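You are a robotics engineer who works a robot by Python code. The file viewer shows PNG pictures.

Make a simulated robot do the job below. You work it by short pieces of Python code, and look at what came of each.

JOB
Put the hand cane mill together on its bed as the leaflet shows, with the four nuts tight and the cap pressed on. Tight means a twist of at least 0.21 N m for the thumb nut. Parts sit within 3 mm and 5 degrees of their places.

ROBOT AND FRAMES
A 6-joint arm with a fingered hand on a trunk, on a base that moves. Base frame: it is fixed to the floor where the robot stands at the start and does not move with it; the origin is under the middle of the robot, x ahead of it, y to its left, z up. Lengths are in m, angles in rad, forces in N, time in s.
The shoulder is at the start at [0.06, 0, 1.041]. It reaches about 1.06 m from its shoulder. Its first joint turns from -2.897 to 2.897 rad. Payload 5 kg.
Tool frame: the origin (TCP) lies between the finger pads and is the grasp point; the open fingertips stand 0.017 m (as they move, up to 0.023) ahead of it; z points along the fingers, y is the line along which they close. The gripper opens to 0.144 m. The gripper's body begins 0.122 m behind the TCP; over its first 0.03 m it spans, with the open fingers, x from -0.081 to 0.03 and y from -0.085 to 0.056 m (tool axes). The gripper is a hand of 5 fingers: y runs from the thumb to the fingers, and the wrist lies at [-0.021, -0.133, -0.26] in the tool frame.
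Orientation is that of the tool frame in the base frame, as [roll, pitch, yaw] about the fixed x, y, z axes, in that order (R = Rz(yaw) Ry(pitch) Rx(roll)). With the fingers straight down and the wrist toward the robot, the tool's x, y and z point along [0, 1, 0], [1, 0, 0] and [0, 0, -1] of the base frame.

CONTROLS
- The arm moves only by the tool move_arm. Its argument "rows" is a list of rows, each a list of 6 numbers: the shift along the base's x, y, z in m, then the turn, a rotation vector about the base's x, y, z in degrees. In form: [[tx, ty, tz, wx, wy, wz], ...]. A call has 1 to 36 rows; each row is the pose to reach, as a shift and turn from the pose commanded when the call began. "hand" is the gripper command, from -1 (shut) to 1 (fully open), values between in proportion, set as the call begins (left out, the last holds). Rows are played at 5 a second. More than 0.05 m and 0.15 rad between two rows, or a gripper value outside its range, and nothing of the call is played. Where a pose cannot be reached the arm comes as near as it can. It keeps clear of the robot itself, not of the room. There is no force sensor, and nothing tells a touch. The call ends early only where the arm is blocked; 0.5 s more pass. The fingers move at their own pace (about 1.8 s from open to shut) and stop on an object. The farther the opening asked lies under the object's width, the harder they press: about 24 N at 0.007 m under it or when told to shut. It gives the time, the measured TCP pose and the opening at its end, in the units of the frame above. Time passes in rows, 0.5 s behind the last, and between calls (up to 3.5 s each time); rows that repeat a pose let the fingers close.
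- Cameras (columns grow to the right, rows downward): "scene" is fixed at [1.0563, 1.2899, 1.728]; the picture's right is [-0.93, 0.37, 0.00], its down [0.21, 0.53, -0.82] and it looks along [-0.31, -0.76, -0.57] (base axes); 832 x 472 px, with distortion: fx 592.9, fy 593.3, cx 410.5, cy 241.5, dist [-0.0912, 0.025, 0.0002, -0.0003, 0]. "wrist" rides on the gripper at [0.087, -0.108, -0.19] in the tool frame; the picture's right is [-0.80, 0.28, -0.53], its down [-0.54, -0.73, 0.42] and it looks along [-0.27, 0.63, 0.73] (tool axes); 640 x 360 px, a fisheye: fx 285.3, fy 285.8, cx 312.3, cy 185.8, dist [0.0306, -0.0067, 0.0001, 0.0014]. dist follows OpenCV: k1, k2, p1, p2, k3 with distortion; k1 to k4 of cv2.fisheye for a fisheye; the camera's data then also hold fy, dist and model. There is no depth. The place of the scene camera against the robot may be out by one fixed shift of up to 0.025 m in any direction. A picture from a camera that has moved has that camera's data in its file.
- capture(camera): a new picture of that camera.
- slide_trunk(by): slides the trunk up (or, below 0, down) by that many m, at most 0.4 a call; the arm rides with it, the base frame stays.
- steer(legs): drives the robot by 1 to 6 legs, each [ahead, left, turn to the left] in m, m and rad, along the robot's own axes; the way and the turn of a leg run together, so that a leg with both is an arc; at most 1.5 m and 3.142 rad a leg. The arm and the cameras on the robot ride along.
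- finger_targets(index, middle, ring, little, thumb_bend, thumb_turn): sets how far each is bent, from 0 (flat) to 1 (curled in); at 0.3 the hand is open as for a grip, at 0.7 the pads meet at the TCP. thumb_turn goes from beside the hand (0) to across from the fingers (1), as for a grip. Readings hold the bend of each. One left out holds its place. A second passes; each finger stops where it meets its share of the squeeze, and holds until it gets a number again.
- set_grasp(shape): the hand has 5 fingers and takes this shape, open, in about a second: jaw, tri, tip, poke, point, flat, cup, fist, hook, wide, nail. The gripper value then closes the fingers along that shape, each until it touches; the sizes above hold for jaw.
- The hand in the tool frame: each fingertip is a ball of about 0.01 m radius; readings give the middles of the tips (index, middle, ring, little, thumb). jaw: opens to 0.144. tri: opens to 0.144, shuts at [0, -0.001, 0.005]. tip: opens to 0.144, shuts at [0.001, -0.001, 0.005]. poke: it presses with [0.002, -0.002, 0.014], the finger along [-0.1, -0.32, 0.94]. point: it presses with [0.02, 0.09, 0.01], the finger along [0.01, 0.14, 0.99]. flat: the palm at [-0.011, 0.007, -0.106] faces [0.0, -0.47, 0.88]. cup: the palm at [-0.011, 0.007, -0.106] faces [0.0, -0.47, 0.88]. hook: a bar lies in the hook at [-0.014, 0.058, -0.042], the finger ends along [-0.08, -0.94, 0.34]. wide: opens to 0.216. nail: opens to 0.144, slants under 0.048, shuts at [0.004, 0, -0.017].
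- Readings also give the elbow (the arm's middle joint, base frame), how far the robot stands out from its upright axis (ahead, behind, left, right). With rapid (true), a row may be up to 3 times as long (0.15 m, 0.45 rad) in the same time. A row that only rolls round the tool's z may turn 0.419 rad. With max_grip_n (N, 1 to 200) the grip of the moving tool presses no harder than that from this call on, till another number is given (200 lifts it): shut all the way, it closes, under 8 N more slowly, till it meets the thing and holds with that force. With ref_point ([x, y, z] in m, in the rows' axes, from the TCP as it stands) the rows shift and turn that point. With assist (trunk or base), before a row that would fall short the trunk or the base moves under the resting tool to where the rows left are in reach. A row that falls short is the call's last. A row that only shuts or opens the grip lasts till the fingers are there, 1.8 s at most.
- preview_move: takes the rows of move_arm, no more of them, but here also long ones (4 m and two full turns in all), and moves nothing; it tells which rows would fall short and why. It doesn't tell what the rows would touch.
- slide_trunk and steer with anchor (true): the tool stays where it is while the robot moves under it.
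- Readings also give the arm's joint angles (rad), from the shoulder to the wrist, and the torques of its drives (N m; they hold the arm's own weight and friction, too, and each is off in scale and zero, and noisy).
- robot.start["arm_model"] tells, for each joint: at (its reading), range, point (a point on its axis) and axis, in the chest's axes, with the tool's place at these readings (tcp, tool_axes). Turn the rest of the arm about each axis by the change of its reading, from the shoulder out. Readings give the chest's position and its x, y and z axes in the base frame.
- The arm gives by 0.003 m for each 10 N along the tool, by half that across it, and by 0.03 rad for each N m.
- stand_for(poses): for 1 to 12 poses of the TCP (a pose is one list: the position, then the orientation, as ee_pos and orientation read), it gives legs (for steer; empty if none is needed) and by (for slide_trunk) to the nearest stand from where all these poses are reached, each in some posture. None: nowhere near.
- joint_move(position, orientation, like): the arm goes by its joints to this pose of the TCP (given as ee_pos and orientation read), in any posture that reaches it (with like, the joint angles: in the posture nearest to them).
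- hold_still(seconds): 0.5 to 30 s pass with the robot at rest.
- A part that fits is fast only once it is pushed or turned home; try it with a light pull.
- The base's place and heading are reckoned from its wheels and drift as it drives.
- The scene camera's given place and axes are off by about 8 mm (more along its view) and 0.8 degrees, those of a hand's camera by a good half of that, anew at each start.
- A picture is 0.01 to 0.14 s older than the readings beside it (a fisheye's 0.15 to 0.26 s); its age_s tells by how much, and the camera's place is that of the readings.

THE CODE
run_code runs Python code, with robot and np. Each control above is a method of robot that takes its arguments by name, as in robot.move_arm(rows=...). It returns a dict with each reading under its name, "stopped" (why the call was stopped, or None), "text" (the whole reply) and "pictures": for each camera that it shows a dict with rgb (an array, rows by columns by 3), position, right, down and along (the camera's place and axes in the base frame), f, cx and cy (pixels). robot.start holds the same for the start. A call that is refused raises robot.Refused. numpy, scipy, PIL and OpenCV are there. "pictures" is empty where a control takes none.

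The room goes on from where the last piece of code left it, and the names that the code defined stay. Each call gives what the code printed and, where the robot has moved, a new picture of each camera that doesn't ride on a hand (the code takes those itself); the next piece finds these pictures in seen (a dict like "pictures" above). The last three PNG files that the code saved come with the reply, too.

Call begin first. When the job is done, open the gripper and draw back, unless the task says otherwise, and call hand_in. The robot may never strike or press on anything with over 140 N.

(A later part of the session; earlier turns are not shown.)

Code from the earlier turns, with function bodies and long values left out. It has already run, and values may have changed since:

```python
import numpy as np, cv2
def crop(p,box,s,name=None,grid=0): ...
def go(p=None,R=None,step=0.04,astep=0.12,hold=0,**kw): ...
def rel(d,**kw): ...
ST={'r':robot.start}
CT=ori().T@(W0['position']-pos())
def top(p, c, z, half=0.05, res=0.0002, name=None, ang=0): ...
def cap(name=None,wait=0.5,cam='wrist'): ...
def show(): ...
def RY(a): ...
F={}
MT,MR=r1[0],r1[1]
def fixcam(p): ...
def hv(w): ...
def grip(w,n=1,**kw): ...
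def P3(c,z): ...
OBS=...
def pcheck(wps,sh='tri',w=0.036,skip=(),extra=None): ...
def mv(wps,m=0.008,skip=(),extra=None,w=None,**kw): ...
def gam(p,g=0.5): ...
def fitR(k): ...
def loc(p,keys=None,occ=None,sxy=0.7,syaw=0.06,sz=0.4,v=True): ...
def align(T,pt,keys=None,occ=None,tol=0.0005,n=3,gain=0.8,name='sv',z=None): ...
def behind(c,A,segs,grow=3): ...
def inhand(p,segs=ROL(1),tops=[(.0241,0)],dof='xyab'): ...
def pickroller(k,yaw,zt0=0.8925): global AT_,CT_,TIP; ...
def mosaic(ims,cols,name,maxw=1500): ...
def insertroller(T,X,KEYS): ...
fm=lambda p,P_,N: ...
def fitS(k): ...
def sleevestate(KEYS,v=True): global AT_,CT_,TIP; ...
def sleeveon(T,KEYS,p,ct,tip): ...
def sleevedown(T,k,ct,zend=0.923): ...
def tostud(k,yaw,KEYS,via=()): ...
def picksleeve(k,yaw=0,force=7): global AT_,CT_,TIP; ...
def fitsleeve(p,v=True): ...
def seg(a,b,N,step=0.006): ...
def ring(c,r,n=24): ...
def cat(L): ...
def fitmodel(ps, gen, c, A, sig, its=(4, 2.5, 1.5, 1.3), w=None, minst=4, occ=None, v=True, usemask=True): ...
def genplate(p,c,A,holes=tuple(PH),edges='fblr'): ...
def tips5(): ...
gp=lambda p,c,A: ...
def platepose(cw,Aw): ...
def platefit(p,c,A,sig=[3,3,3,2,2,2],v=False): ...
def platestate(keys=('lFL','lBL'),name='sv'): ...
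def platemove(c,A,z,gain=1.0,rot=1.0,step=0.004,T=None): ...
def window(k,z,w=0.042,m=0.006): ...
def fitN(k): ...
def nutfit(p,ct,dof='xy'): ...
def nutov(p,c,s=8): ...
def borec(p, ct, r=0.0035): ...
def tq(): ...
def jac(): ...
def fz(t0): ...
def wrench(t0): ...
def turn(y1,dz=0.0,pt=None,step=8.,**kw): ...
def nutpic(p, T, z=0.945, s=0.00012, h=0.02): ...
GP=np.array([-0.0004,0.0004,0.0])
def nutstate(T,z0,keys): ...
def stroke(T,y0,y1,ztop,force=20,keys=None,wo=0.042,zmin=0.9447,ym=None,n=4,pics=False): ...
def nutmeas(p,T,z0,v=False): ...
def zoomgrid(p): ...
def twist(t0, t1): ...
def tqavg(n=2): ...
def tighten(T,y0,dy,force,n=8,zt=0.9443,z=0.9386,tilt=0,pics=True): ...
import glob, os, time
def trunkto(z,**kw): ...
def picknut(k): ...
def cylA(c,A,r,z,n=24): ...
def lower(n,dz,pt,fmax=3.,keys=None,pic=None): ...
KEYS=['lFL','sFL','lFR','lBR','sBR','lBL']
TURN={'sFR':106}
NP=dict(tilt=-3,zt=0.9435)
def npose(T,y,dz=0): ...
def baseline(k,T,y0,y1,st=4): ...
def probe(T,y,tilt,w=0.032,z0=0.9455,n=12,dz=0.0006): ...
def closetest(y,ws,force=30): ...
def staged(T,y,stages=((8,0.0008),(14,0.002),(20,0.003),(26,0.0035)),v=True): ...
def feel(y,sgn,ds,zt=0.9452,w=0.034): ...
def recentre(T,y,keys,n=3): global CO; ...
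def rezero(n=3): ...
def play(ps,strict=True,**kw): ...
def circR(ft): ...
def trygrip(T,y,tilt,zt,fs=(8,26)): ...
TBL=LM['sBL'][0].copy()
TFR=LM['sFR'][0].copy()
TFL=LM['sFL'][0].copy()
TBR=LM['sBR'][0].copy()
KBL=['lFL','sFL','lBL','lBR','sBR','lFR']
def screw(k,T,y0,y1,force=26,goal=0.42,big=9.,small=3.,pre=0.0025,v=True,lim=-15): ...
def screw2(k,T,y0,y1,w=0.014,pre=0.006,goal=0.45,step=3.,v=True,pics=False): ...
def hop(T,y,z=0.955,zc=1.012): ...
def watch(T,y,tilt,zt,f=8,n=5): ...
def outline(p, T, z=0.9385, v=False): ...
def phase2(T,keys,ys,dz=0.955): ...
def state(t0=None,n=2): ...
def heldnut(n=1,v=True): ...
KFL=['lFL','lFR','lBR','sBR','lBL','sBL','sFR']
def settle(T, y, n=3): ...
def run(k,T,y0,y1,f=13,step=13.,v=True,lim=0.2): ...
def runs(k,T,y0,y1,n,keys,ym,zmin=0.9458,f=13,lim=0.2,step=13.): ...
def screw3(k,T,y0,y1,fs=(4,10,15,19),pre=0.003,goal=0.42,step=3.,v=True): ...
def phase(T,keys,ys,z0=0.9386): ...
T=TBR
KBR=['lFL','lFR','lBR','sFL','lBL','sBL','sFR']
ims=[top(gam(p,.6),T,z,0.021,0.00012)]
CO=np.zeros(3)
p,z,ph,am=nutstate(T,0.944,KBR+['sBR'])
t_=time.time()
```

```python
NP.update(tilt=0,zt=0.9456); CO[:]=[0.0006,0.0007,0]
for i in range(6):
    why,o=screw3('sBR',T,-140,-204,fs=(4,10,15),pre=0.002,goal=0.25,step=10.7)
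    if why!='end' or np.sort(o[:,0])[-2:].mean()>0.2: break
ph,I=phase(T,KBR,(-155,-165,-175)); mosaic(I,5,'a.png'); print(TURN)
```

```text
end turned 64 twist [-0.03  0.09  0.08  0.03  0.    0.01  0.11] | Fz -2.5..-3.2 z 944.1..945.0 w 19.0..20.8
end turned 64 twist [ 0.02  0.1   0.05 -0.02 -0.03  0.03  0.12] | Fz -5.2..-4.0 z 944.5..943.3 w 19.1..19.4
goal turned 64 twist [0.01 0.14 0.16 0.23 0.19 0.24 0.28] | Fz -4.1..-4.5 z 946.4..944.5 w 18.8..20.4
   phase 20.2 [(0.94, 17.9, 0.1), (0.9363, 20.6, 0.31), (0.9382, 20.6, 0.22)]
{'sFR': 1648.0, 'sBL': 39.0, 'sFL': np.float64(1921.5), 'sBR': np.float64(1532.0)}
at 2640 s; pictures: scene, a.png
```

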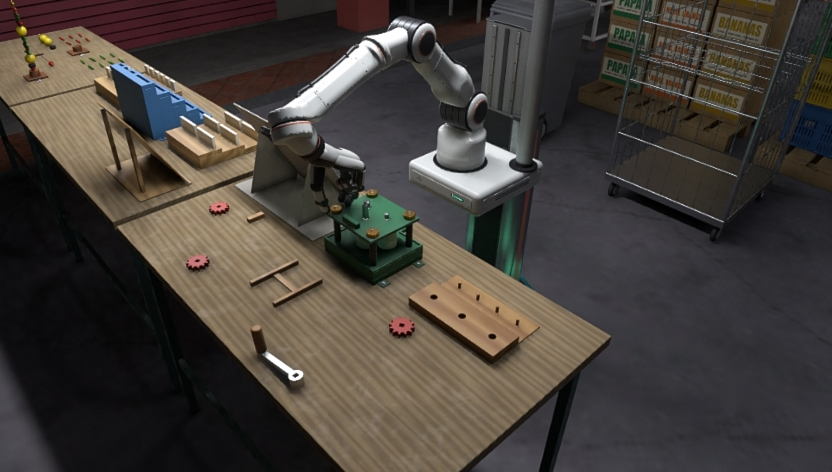

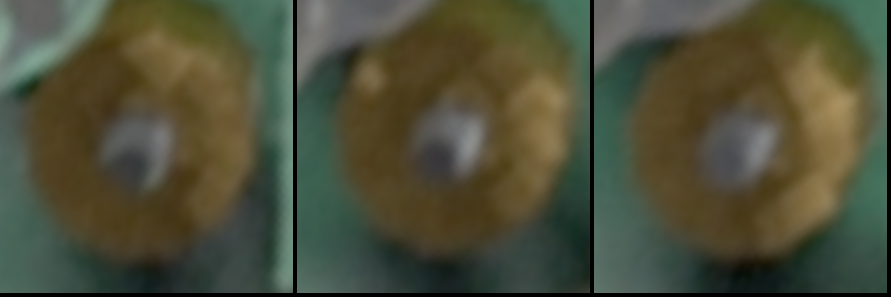

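```python
NP.update(tilt=0,zt=0.9455); baseline('sBR',T,-150,-183,3); I=[]
for i in range(3):
    why,o=screw3('sBR',T,-150,-177,fs=(4,10,15,20),pre=0.0035,goal=0.4)
    ph,I2=phase(T,KBR,(-175,-168,-160,-152)); I+=I2
    if why=='goal': break
mosaic(I,4,'a.png',1800)
```

```text
baseline rms [0.175 0.173 0.048 0.146 0.035 0.041 0.023]
end turned 27 twist [ 0.    0.04  0.1   0.12  0.16  0.12  0.14  0.1   0.05 -0.03] | Fz -7.8..-8.2 z 946.7..946.6 w 19.3..21.2
   phase 19.6 [(0.9381, 19.9, 0.25), (0.9376, 18.3, 0.2), (0.9379, 19.9, 0.16), (0.9379, 20.1, 0.32)]
end turned 27 twist [-0.03  0.06  0.11  0.17  0.23  0.18  0.15  0.05  0.09  0.09] | Fz -6.0..-10.9 z 945.1..947.3 w 19.7..19.3
   phase 19.9 [(0.938, 20.8, 0.14), (0.9382, 17.9, 0.26), (0.9383, 23.4, 0.2), (0.9376, 18.9, 0.21)]
end turned 27 twist [-0.    0.02  0.14  0.17  0.19  0.2   0.07  0.09  0.15  0.17] | Fz -6.4..-9.2 z 946.0..945.9 w 18.4..18.1
   phase 18.7 [(0.9381, 18.4, 0.21), (0.9397, 10.1, 0.06), (0.9386, 18.5, 0.3), (0.9393, 26.3, 0.09)]
at 2728 s; pictures: scene, a.png
```

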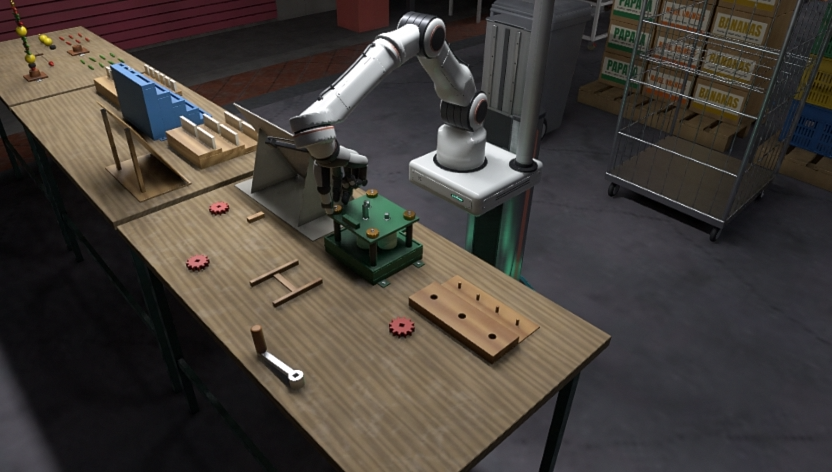

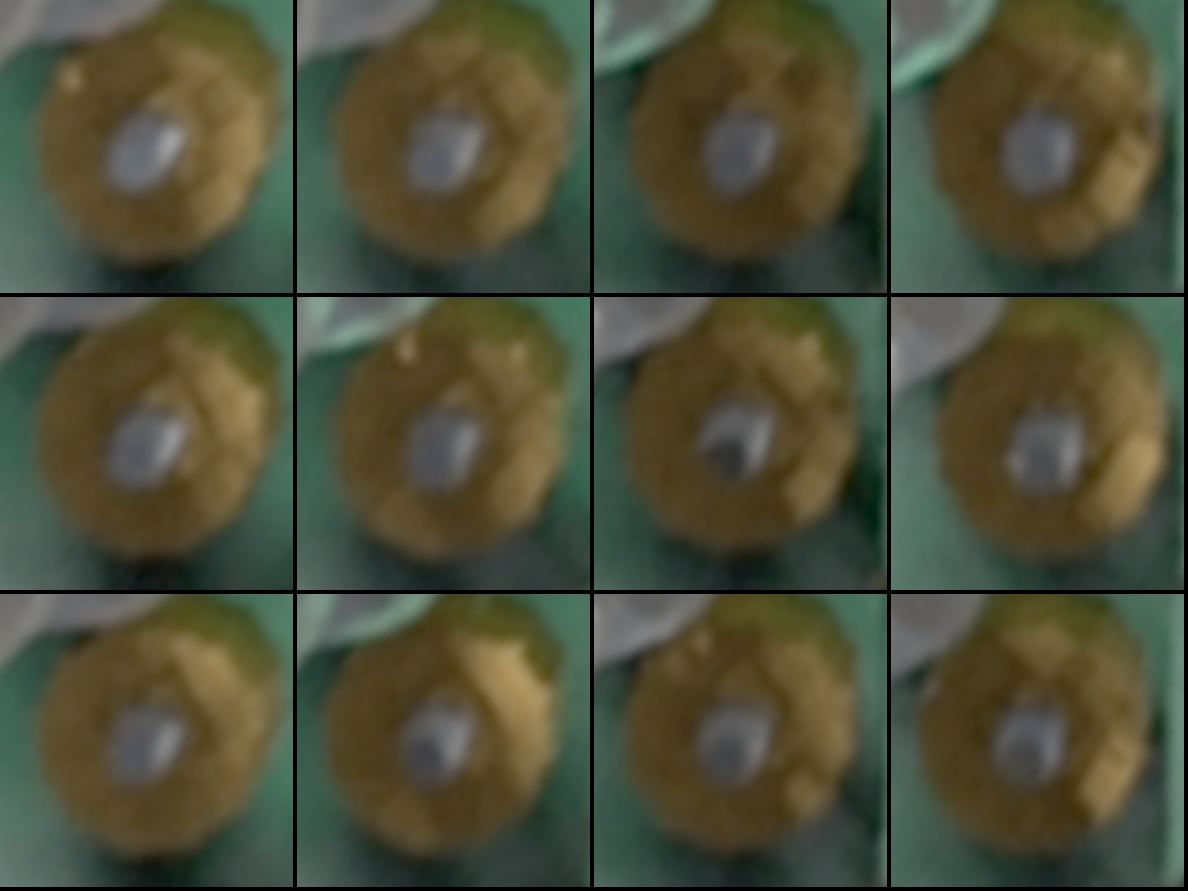

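```python
NP.update(tilt=0,zt=0.9450); turn(-160,pt=GP); baseline('sBR',T,-166,-202,3); I=[]
for i in range(2):
    why,o=screw3('sBR',T,-168,-198,fs=(4,10,15,20),pre=0.004,goal=0.4)
    ph,I2=phase(T,KBR,(-180,-175,-168,-160)); I+=I2
    if why=='goal': break
mosaic(I,4,'a.png',1800)
```

```text
baseline rms [0.276 0.212 0.072 0.175 0.037 0.054 0.029]
end turned 30 twist [-0.03 -0.04 -0.06 -0.05  0.09  0.19  0.28  0.3   0.4   0.33  0.47] | Fz -6.7..-9.6 z 945.1..946.0 w 21.1..19.8
   phase 12.3 [(0.9381, 9.7, 0.21), (0.9379, 11.0, 0.22), (0.9381, 13.2, 0.31), (0.9381, 14.9, 0.2)]
goal turned 21 twist [-0.09  0.01  0.01  0.21  0.2   0.34  0.4   0.45] | Fz -8.2..-10.3 z 944.9..943.6 w 17.6..17.4
   phase 13.0 [(0.9384, 11.9, 0.19), (0.9382, 11.4, 0.31), (0.9381, 13.6, 0.29), (0.938, 14.5, 0.32)]
at 2790 s; pictures: scene, a.png
```

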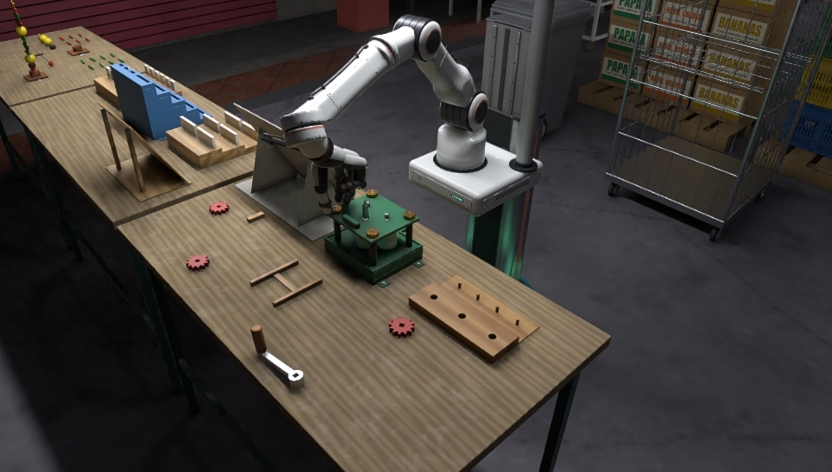

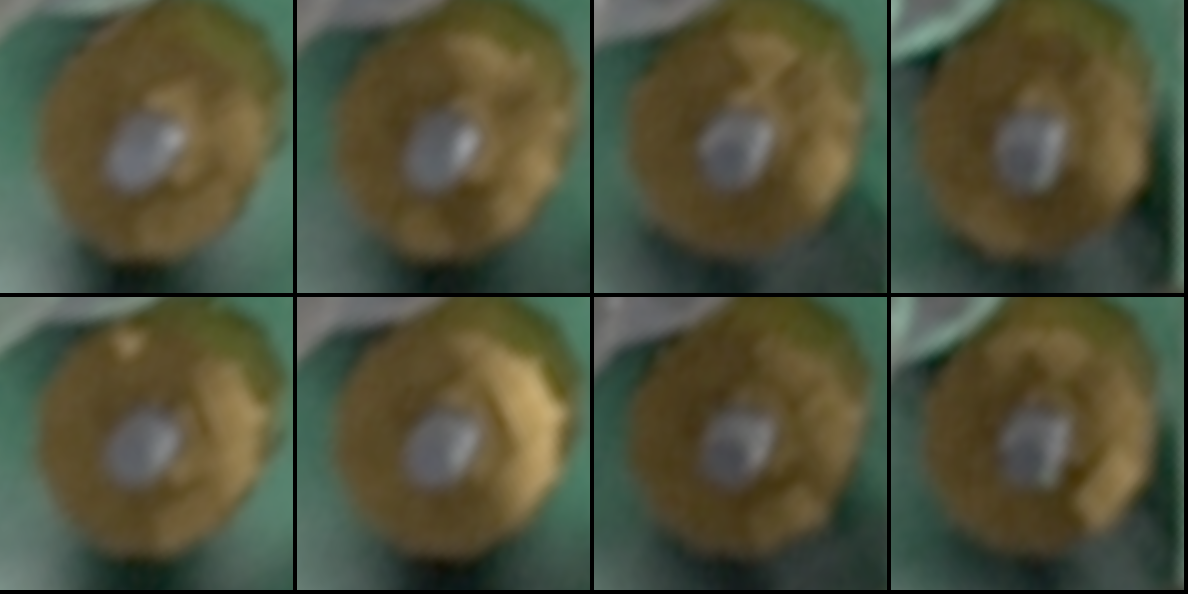

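```python
OBS['nBR']=('c',TBR.copy(),0.0145,0.92,0.9386); CO=np.zeros(3)
mv([(P3(TBR,1.0),RY(-160)),((0.70,-0.15,1.07),RY(-150)),((0.64,-0.15,1.08),RY(-80))],m=0.002,skip=('nBR','sBR'),step=0.025,astep=0.1)
trunkto(1.0)
hop(TFR,-60); T=TFR
ph,I=phase2(TFR,KEYS,(-58,-62,-66,-70,-74))
NP.update(tilt=0,zt=0.9451); turn(-30,pt=GP,step=7); baseline('sFR',T,-33,-66,3)
for i in range(2):
    y0=-35+((ph-6.1+15)%30-15)
    why,o=screw3('sFR',T,y0,y0-27,fs=(4,10,15,20),pre=0.004,goal=0.38)
    ph,I2=phase2(TFR,KEYS,(-58,-62,-66,-70,-74)); I+=I2
    if why=='goal': break
mosaic(I,5,'a.png',1800)
```

```text
Traceback (most recent call last):
  File "code180", line 2, in <module>
    mv([(P3(TBR,1.0),RY(-160)),((0.70,-0.15,1.07),RY(-150)),((0.64,-0.15,1.08),RY(-80))],m=0.002,skip=('nBR','sBR'),step=0.025,astep=0.1)
    ~~^^^^^^^^^^^^^^^^^^^^^^^^^^^^^^^^^^^^^^^^^^^^^^^^^^^^^^^^^^^^^^^^^^^^^^^^^^^^^^^^^^^^^^^^^^^^^^^^^^^^^^^^^^^^^^^^^^^^^^^^^^^^^^^^^^^
Stop: unsafe ((0.0187, 'top'), 0.0064, 0.136, 1.93, 1.73, array([-0.56,  0.1 ,  0.  ,  1.73, -1.22,  1.93,  1.4 ]))
at 2790 s; pictures: none, as the robot has not moved
```

```python
mv([(P3(TBR,0.995),RY(-150)),((0.69,-0.17,1.005),RY(-115)),((0.64,-0.15,1.02),RY(-80)),((0.64,-0.15,1.08),RY(-60))],m=0.002,skip=('nBR','sBR'),step=0.025,astep=0.1)
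trunkto(1.0)
hop(TFR,-60); T=TFR
ph,I=phase2(TFR,KEYS,(-58,-62,-66,-70,-74))
NP.update(tilt=0,zt=0.9451); turn(-30,pt=GP,step=7); baseline('sFR',T,-33,-66,3)
for i in range(2):
    y0=-35+((ph-6.1+15)%30-15)
    why,o=screw3('sFR',T,y0,y0-27,fs=(4,10,15,20),pre=0.004,goal=0.38)
    ph,I2=phase2(TFR,KEYS,(-58,-62,-66,-70,-74)); I+=I2
    if why=='goal': break
mosaic(I,5,'a.png',1800)
```

```text
rezero [-0.2 -0.4 -1.3] [-0.02  0.01 -0.  ]
chest [ 0.1247 -0.2725  0.998 ] pos [ 0.6392 -0.1496  1.0212]
   phase 6.5 [(7.4, 0.24, 96), (6.7, 0.17, 98), (6.6, 0.16, 98), (5.8, 0.2, 101), (5.9, 0.2, 115)]
baseline rms [0.204 0.13  0.07  0.091 0.055 0.019 0.034]
end turned 27 twist [-0.02 -0.05  0.02  0.07  0.05  0.12  0.14  0.12  0.17  0.16] | Fz -8.5..-7.6 z 944.6..944.3 w 19.6..17.9
   phase 3.8 [(4.5, 0.17, 81), (5.0, 0.13, 99), (3.7, 0.15, 98), (4.1, 0.12, 99), (2.2, 0.16, 125)]
end turned 27 twist [-0.05 -0.03  0.07  0.16  0.18  0.22  0.2   0.09  0.05  0.1 ] | Fz -8.1..-8.1 z 943.9..943.4 w 20.4..17.6
   phase 2.9 [(4.0, 0.14, 93), (2.7, 0.13, 98), (4.3, 0.16, 101), (2.5, 0.15, 100), (1.5, 0.15, 135)]
at 2872 s; pictures: scene, a.png
```

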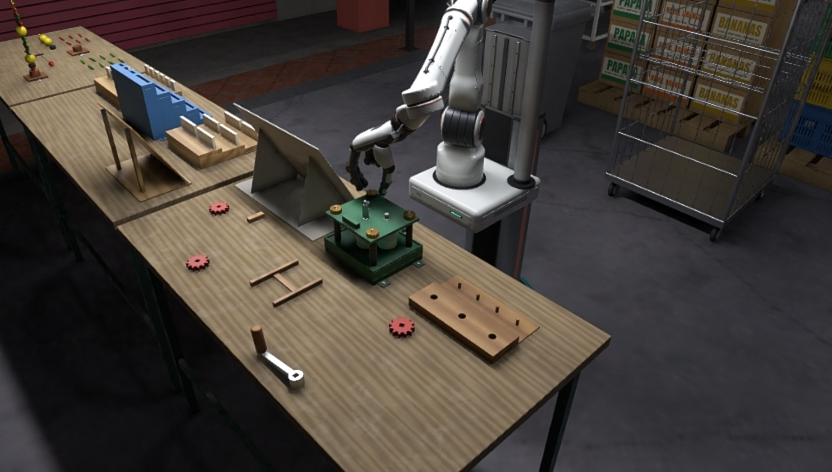

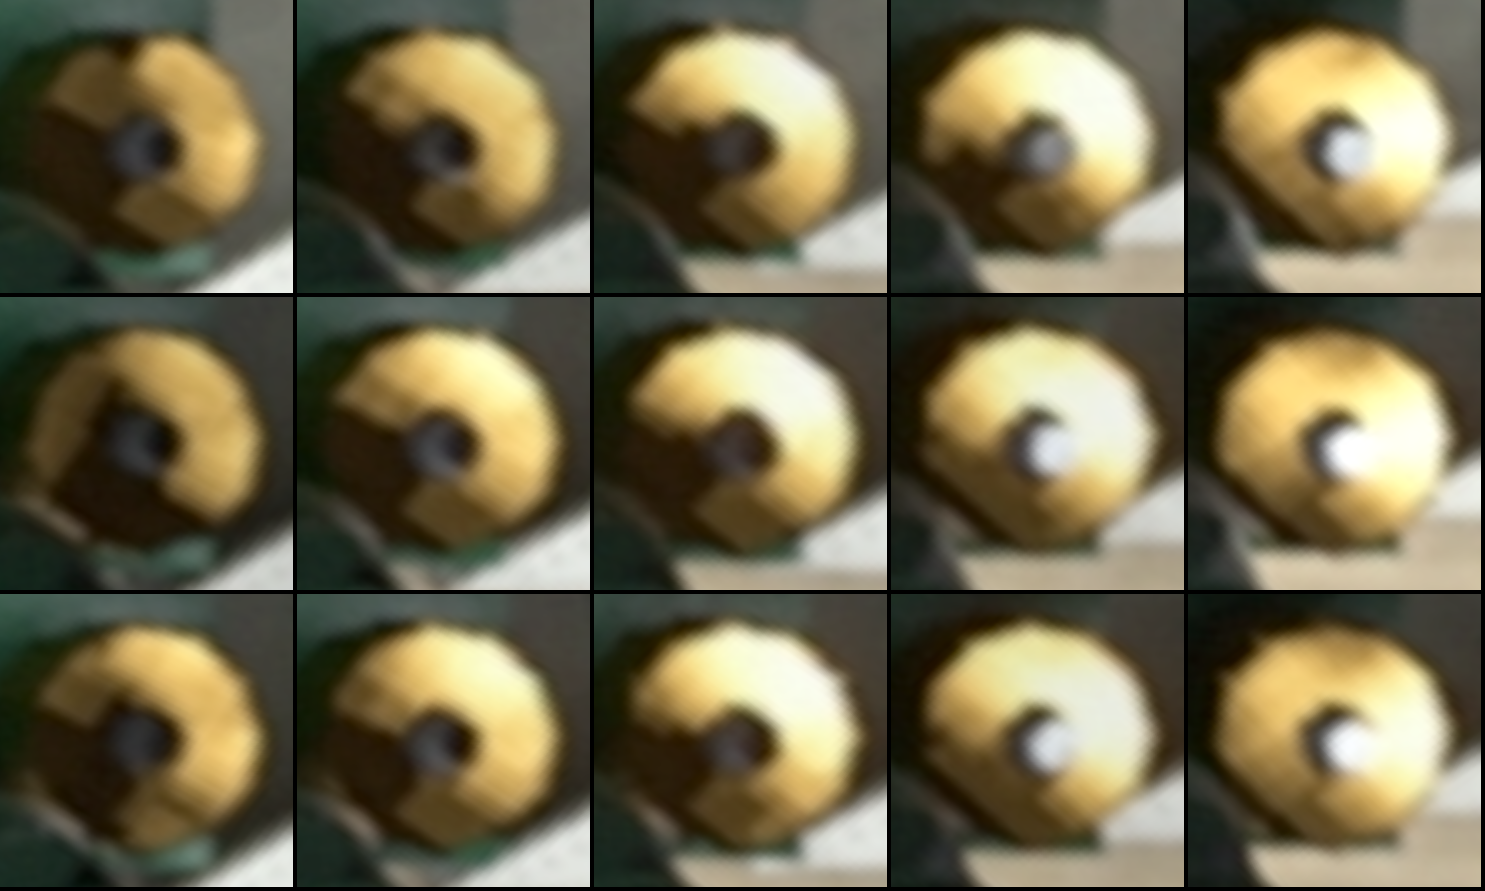

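```python
NP.update(tilt=0,zt=0.9459); I=[]
for i in range(2):
    y0=-37+((ph-2.9+15)%30-15)
    why,o=screw3('sFR',T,y0,y0-29,fs=(4,10,15,19),pre=0.003,goal=0.38,v=2)
    ph,I2=phase2(TFR,KEYS,(-58,-62,-66,-70,-74)); I+=I2
    if why=='goal' or o[:,0].max()>0.34: break
mosaic(I,5,'a.png',1800)
```

```text
-37 [ -0.08  -8.09 946.2   18.2 ] F [-0.3 -0.5] thumb [0.0, -22.8, 4.1]
  -40 [ -0.05  -8.62 946.3   18.  ] F [-0.5 -0.9] thumb [0.0, -22.8, 4.1]
  -43 [ -0.    -8.48 947.7   17.9 ] F [-0.4 -1.1] thumb [-0.3, -22.6, 4.2]
  -46 [  0.04  -7.93 947.7   17.7 ] F [-2.2 -1.4] thumb [1.4, -22.0, 4.5]
  -49 [  0.06  -7.92 946.6   17.7 ] F [-2.5 -2.2] thumb [1.4, -22.0, 4.5]
  -52 [  0.07  -7.88 946.7   17.2 ] F [-4.3 -1.4] thumb [0.5, -20.7, 3.7]
  -55 [  0.14  -7.8  946.6   17.9 ] F [-3.5 -1. ] thumb [0.6, -21.5, 4.3]
  -58 [  0.11  -8.11 946.7   18.  ] F [-3.8 -0.6] thumb [0.6, -21.5, 4.3]
  -61 [  0.14  -8.   946.8   18.2 ] F [-3.4  0.3] thumb [0.6, -21.5, 4.3]
  -64 [  0.14 -10.44 946.6   18.6 ] F [-3.2  0.5] thumb [0.8, -21.2, 3.8]
  -66 [  0.08  -8.34 947.3   18.7 ] F [-1.1  0.5] thumb [0.8, -20.4, 4.4]
end turned 29 twist [-0.08 -0.05 -0.    0.04  0.06  0.07  0.14  0.11  0.14  0.14  0.08] | Fz -8.1..-8.3 z 946.2..947.3 w 18.2..18.7
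   phase 3.1 [(3.6, 0.21, 98), (2.1, 0.11, 97), (2.3, 0.18, 101), (5.1, 0.13, 101), (2.7, 0.22, 134)]
  -37 [ -0.03  -6.89 946.1   17.6 ] F [0.9 0.4] thumb [-0.7, -22.4, 3.9]
  -40 [ -0.03  -7.88 946.2   17.8 ] F [0.6 0.2] thumb [-0.7, -22.4, 3.9]
  -43 [  0.09  -6.2  946.4   17.9 ] F [ 0.3 -0.5] thumb [-2.3, -23.0, 4.1]
  -46 [  0.16  -7.81 945.6   18.1 ] F [ 0.6 -0.8] thumb [-2.3, -23.0, 4.1]
  -49 [  0.17  -8.02 945.6   18.5 ] F [-0.4 -1.2] thumb [-2.5, -22.9, 3.3]
  -52 [  0.13  -8.02 945.7   19.7 ] F [-1.9 -0.9] thumb [2.4, -21.4, 4.4]
  -55 [  0.08  -7.91 945.7   20.  ] F [-3.8 -0.8] thumb [1.0, -20.6, 2.9]
  -58 [  0.07  -7.66 945.8   19.6 ] F [-3.3 -0.8] thumb [-0.4, -22.4, 3.5]
  -61 [  0.09  -7.26 945.9   19.2 ] F [-3.1 -0.5] thumb [-0.4, -22.4, 3.5]
  -64 [  0.03  -9.79 945.7   18.7 ] F [-3.4  0.1] thumb [-1.0, -22.5, 3.5]
  -66 [ -0.01  -9.44 945.8   18.7 ] F [-3.1 -0.1] thumb [-1.9, -21.6, 3.9]
end turned 29 twist [-0.03 -0.03  0.09  0.16  0.17  0.13  0.08  0.07  0.09  0.03 -0.01] | Fz -6.9..-9.4 z 946.1..945.8 w 17.6..18.7
   phase 2.9 [(1.5, 0.16, 93), (2.5, 0.22, 108), (2.0, 0.12, 108), (2.0, 0.12, 107), (6.0, 0.12, 152)]
at 2928 s; pictures: scene, a.png
```

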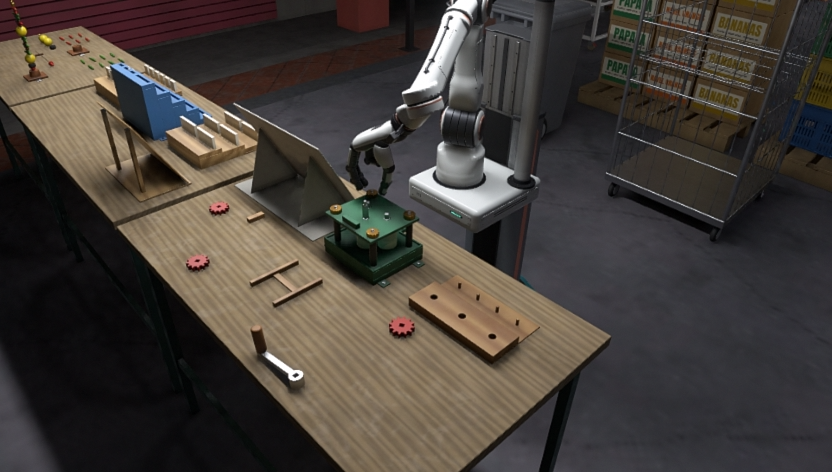

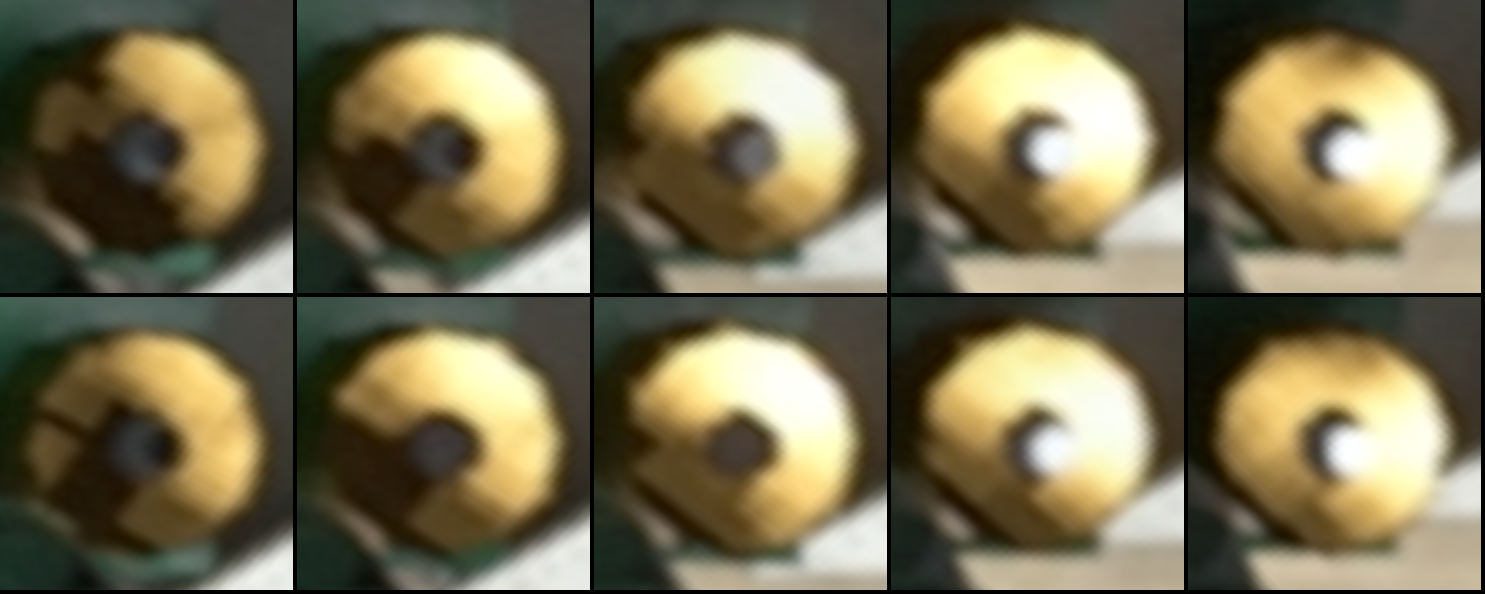

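```python
NP.update(tilt=0,zt=0.9453); I=[]; turn(-44,pt=GP,step=7); baseline('sFR',T,-47,-86,3)
for y0 in (-49,-56):
    why,o=screw3('sFR',T,y0,y0-28,fs=(4,10,15,20,24),pre=0.0035,goal=0.38,v=2)
    ph,I2=phase2(TFR,KEYS,(-58,-62,-66,-70,-74)); I+=I2
    if why=='goal' or o[:,0].max()>0.36: break
mosaic(I,5,'a.png',1800)
```

```text
baseline rms [0.295 0.262 0.067 0.214 0.062 0.054 0.028]
  -49 [ -0.13  -8.78 945.7   18.5 ] F [ 2.8 -3.8] thumb [0.8, -22.2, 3.7]
  -52 [ -0.07  -7.35 945.7   18.4 ] F [ 2.3 -2.6] thumb [0.0, -21.8, 3.6]
  -55 [ -0.04  -8.27 944.4   18.4 ] F [ 1.6 -3. ] thumb [-0.6, -22.8, 4.0]
  -58 [  0.03  -7.62 944.4   18.  ] F [ 0.3 -2.6] thumb [-2.2, -21.7, 4.0]
  -61 [  0.09  -7.61 944.6   18.6 ] F [ 0.9 -3.4] thumb [-1.4, -21.3, 3.4]
  -64 [  0.14  -8.02 944.6   18.6 ] F [ 1.  -4.4] thumb [-1.6, -20.1, 3.7]
  -67 [  0.17  -9.16 946.    17.9 ] F [ 0.7 -4.3] thumb [-0.1, -19.8, 4.0]
  -70 [  0.2  -10.69 946.2   18.7 ] F [ 0.3 -3.8] thumb [-0.6, -20.4, 3.4]
  -73 [  0.07  -9.84 945.8   19.6 ] F [-0.6 -2.2] thumb [-0.9, -21.6, 4.0]
  -76 [  0.11  -9.47 945.8   19.6 ] F [-1.8 -2.4] thumb [-0.9, -21.6, 4.0]
  -77 [  0.16 -10.03 945.8   19.6 ] F [-1.6 -3.2] thumb [-0.9, -21.6, 4.0]
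end turned 28 twist [-0.13 -0.07 -0.04  0.03  0.09  0.14  0.17  0.2   0.07  0.11  0.16] | Fz -8.8..-10.0 z 945.7..945.8 w 18.5..19.6
   phase 1.9 [(2.7, 0.16, 99), (0.1, 0.15, 106), (4.2, 0.16, 104), (2.2, 0.11, 104), (1.2, 0.23, 163)]
  -56 [ -0.06  -8.65 944.7   17.5 ] F [ 1.3 -2.2] thumb [-0.2, -21.2, 3.7]
  -59 [ -0.06  -8.4  945.4   17.5 ] F [-1.3 -1.7] thumb [-1.1, -21.8, 3.7]
  -62 [  0.03  -7.67 945.4   17.5 ] F [-1.  -0.6] thumb [-2.0, -20.5, 3.1]
  -65 [ -0.03  -8.32 945.4   16.7 ] F [-2.3 -1.7] thumb [-1.6, -21.0, 4.3]
  -68 [  0.06  -8.45 945.2   16.3 ] F [-0.9 -0.6] thumb [-3.3, -19.5, 4.6]
  -71 [  0.2  -10.23 945.3   16.  ] F [-1.7 -1.4] thumb [-3.3, -19.5, 4.6]
  -74 [  0.23 -11.79 946.4   16.1 ] F [-0.8 -3.9] thumb [-1.6, -20.7, 4.6]
  -77 [ -0.05 -17.02 949.2   15.8 ] F [-1.4 -0.8] thumb [3.0, -11.1, 1.4]
  -80 [ -0.03 -17.58 950.    14.6 ] F [-1.7 -1.5] thumb [2.2, -10.8, 1.5]
grip lost turned 24 twist [-0.06 -0.06  0.03 -0.03  0.06  0.2   0.23 -0.05 -0.03] | Fz -8.6..-17.6 z 944.7..950.0 w 17.5..14.6
   phase 0.9 [(0.5, 0.19, 103), (1.8, 0.17, 102), (2.2, 0.14, 100), (0.4, 0.15, 97), (0.1, 0.18, 123)]
at 2997 s; pictures: scene, a.png
```

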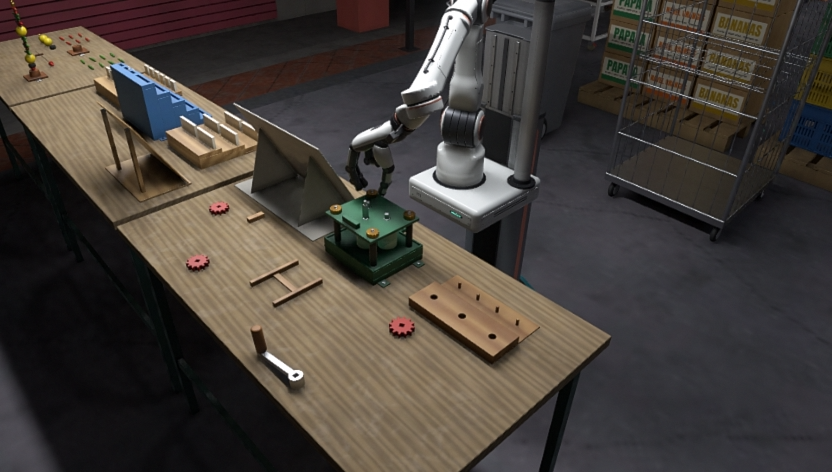

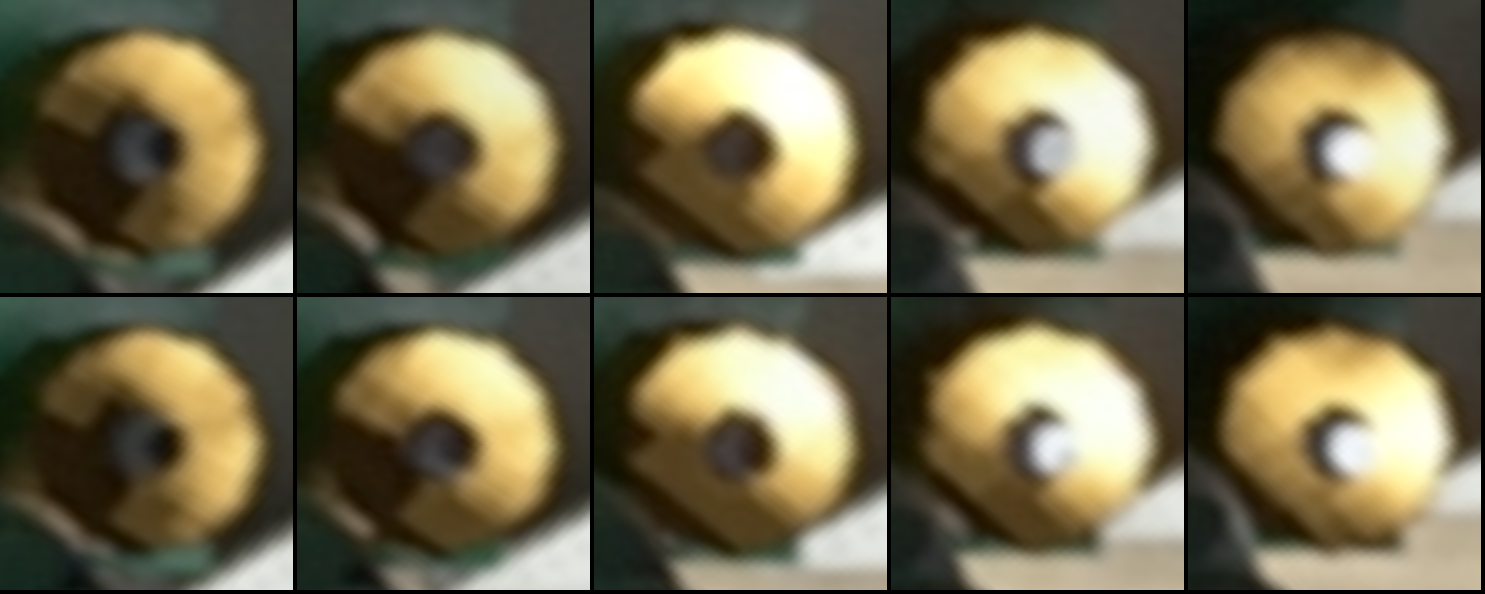

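```python
hop(TFL,60); T=TFL; I=[]
ph,I2=phase(T,KFL,(52,60,68)); I+=I2
NP.update(tilt=0,zt=0.9452); turn(82,pt=GP,step=7); baseline('sFL',T,81,48,3)
for i in range(2):
    y0=78+((ph-28.9+15)%30-15)
    why,o=screw3('sFL',T,y0,y0-27,fs=(4,10,15,20),pre=0.004,goal=0.38)
    ph,I2=phase(T,KFL,(52,60,68)); I+=I2
    if why=='goal' or o[:,0].max()>0.36: break
hop(TBL,55); T=TBL
ph,I2=phase(T,KBL,(40,55,68)); I+=I2
turn(66,pt=GP,step=7); baseline('sBL',T,66,33,3)
for i in range(2):
    y0=63+((ph-14.1+15)%30-15)
    why,o=screw3('sBL',T,y0,y0-27,fs=(4,10,15,20),pre=0.004,goal=0.38)
    ph,I2=phase(T,KBL,(40,55,68)); I+=I2
    if why=='goal' or o[:,0].max()>0.36: break
mosaic(I,6,'a.png',1800)
```

```text
phase 27.8 [(0.9383, 28.9, 0.2), (0.9387, 26.6, 0.24), (0.9384, 28.2, 0.19)]
baseline rms [0.3   0.387 0.042 0.313 0.05  0.053 0.022]
end turned 27 twist [0.07 0.05 0.14 0.13 0.22 0.17 0.19 0.24 0.2  0.26] | Fz -7.2..-7.1 z 944.4..945.8 w 21.9..20.5
   phase 28.0 [(0.9386, 27.8, 0.2), (0.9387, 29.3, 0.18), (0.9383, 27.2, 0.22)]
end turned 27 twist [0.02 0.13 0.11 0.15 0.17 0.18 0.27 0.2  0.09 0.09] | Fz -9.5..-8.9 z 945.7..946.8 w 16.4..16.8
   phase 28.0 [(0.9385, 28.3, 0.2), (0.9386, 27.0, 0.16), (0.9384, 28.4, 0.18)]
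   phase 12.4 [(0.9384, 12.5, 0.21), (0.9385, 12.0, 0.2), (0.9385, 12.8, 0.16)]
baseline rms [0.261 0.198 0.072 0.299 0.052 0.044 0.035]
end turned 27 twist [-0.01  0.08  0.05  0.05  0.14  0.27  0.33  0.37  0.37  0.23] | Fz -8.1..-8.7 z 945.0..946.2 w 19.7..18.7
   phase 13.9 [(0.9383, 14.5, 0.25), (0.9386, 13.0, 0.18), (0.9388, 13.9, 0.14)]
at 3110 s; pictures: scene, a.png
```

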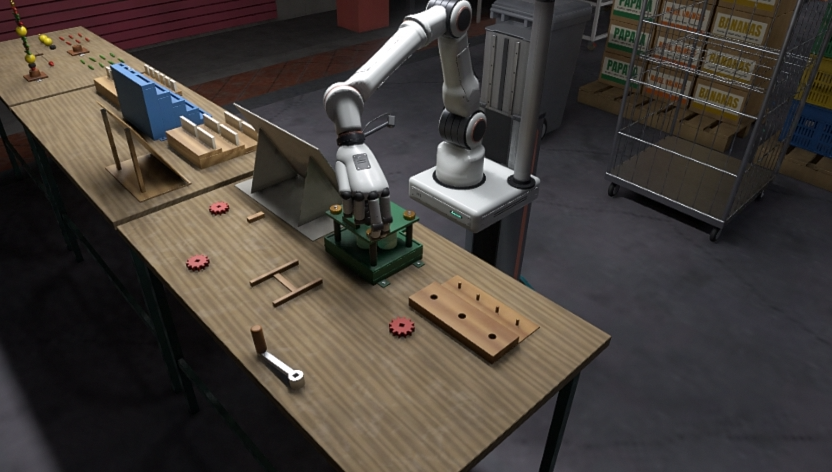

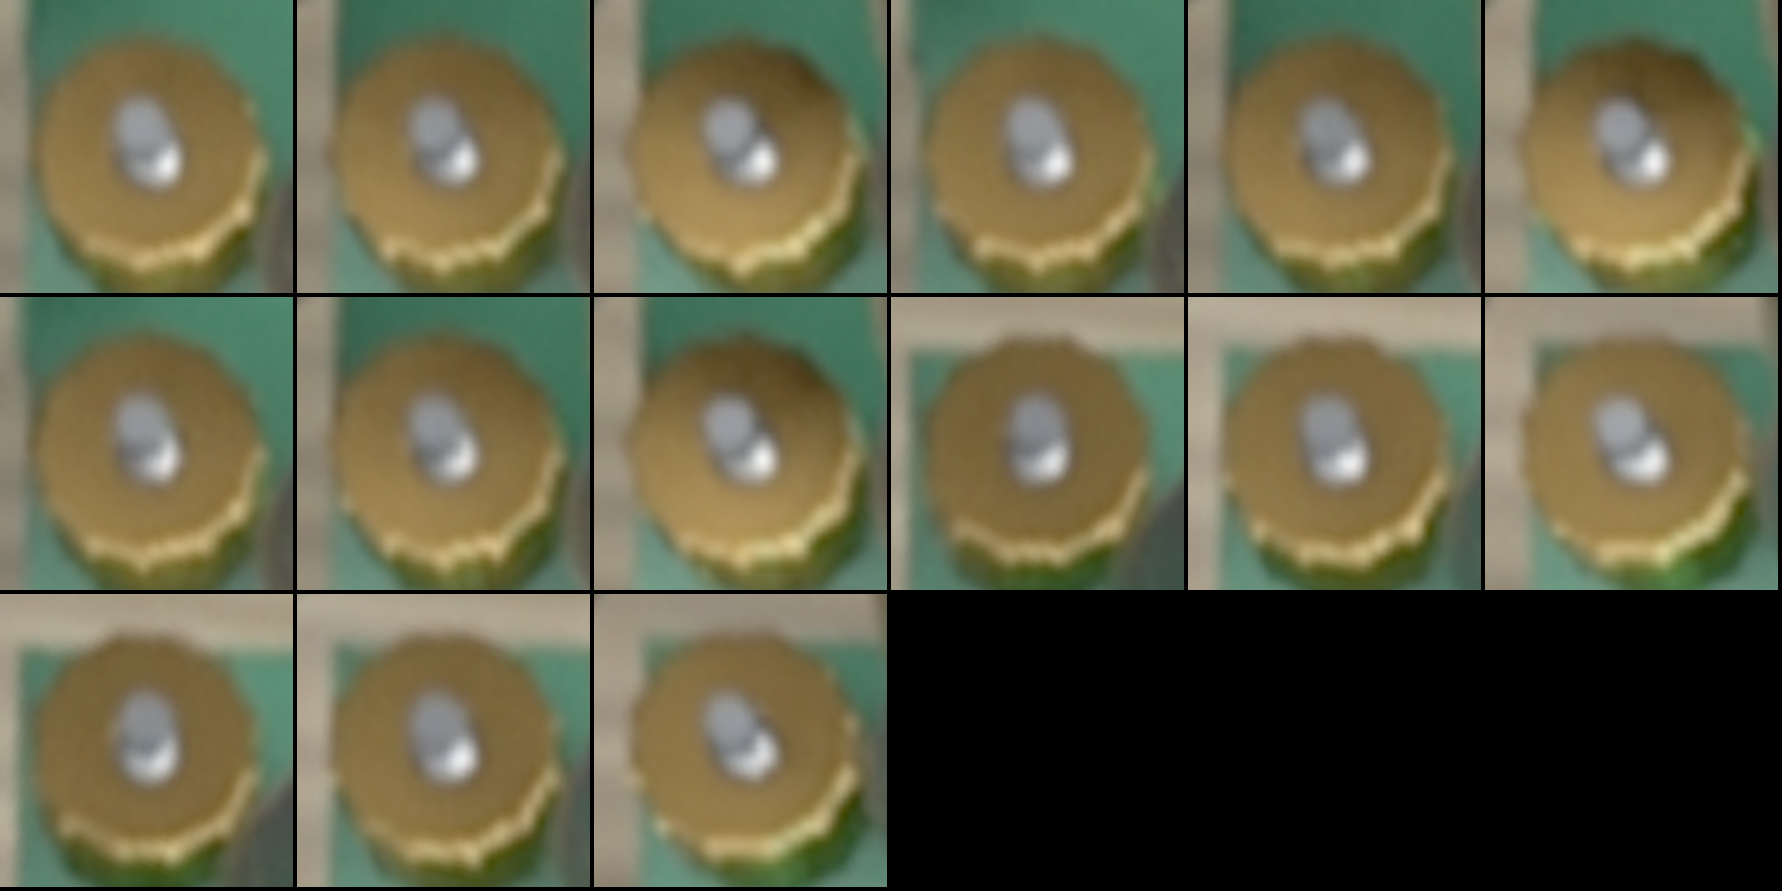

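```python
def camover(X,y,z):
    R=RY(y); o=R@MT[:3] if np.ndim(MT)==1 and len(MT)==3 else R@CT
    return np.array([X[0]-o[0],X[1]-o[1],z]),R
print(MT,CT)
mv([(P3(TBL,1.0),RY(55))],m=0.002,skip=('nBL','sBL'),step=0.025); V=[]
for X,y,z in (((0.667,-0.16),60,0.93),((0.63,-0.125),60,0.975),((0.63,-0.19),75,0.985),((0.645,-0.16),110,0.95)):
    P_,R=camover(X,y,z); wps=[(P3(ST['p'],1.0),ST['R']),(P3(P_,1.0),R),(P_,R)]; print(P_,pcheck(wps,'tri',0.042)); mv(wps,step=0.03)
    V.append(loc(fixcam(cap('sh%d'%len(V)))))
I=[]
for k,z in (('RC',0.963),('RL',0.939),('RR',0.939)):
    I+=[top(gam(p,.7),F[k],z,0.015,0.0001) for p in V]
mosaic(I,4,'a.png',1800); crop(gam(V[0],.7),(0,0,640,360),2.5,'b.png');
```

```text
[ 0.0891 -0.11   -0.1939] [ 0.0894 -0.1067 -0.191 ]
[ 0.7992 -0.1093  0.93  ] ((0.0345, 'RCs'), 0.0, 0.099, 1.03, 1.81, array([-0.07,  0.4 ,  0.  ,  1.56,  0.4 ,  1.06, -1.62]))
  loc [-0.18 -0.46  0.33  0.    0.01  0.05] {'sFL': 0.17, 'sBL': 0.16}
[ 0.7622 -0.0743  0.975 ] ((0.0311, 'rib'), 0.0, 0.108, 1.08, 1.62, array([-0.14,  0.27,  0.  ,  1.62,  0.35,  1.08, -1.51]))
  loc [-0.85 -1.25  0.34 -0.    0.02  0.01] {'sFL': 0.18, 'sBL': 0.13}
[ 0.7445 -0.1069  0.985 ] ((0.0251, 'rib'), 0.0, 0.119, 1.11, 1.6, array([-0.06,  0.3 ,  0.  ,  1.56,  0.29,  1.35, -1.88]))
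  loc [-0.66  0.02  0.69  0.    0.03 -0.02] {'sFL': 0.32, 'sBL': 0.26}
[ 0.6911 -0.0262  0.95  ] ((0.0072, 'nBL'), 0.0, 0.13, 1.39, 1.53, array([-0.23,  0.43,  0.  ,  1.46,  0.15,  1.66, -2.37]))
Traceback (most recent call last):
  File "code185", line 7, in <module>
    P_,R=camover(X,y,z); wps=[(P3(ST['p'],1.0),ST['R']),(P3(P_,1.0),R),(P_,R)]; print(P_,pcheck(wps,'tri',0.042)); mv(wps,step=0.03)
                                                                                                                   ~~^^^^^^^^^^^^^^^
Stop: unsafe ((0.0068, 'nBL'), 0.0, 0.13, 1.39, 1.53, array([-0.23,  0.43,  0.  ,  1.46,  0.15,  1.66, -2.37]))
at 3117 s; pictures: scene
```

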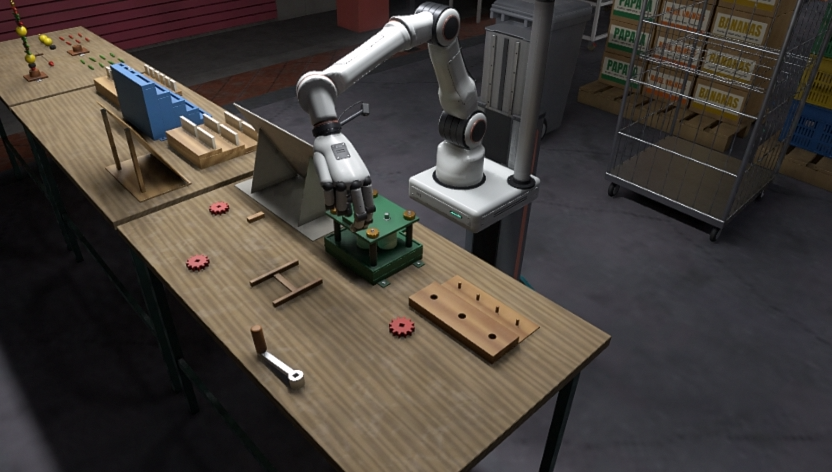

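```python
P_,R=camover((0.645,-0.16),110,0.975); mv([(P3(ST['p'],1.0),ST['R']),(P3(P_,1.0),R),(P_,R)],step=0.03); V.append(loc(fixcam(cap('sh3'))))
I=[]
for k,z in (('RC',0.963),('RL',0.939),('RR',0.939)):
    I+=[top(gam(p,.7),F[k],z,0.018,0.0001) for p in V]
mosaic(I,4,'a.png',1800); crop(gam(V[0],.7),(0,0,640,360),2.5,'b.png');
```

```text
loc [ 0.46 -0.38 -0.   -0.   -0.    0.  ] {'sBL': 0.04}
at 3119 s; pictures: scene, a.png, b.png
```

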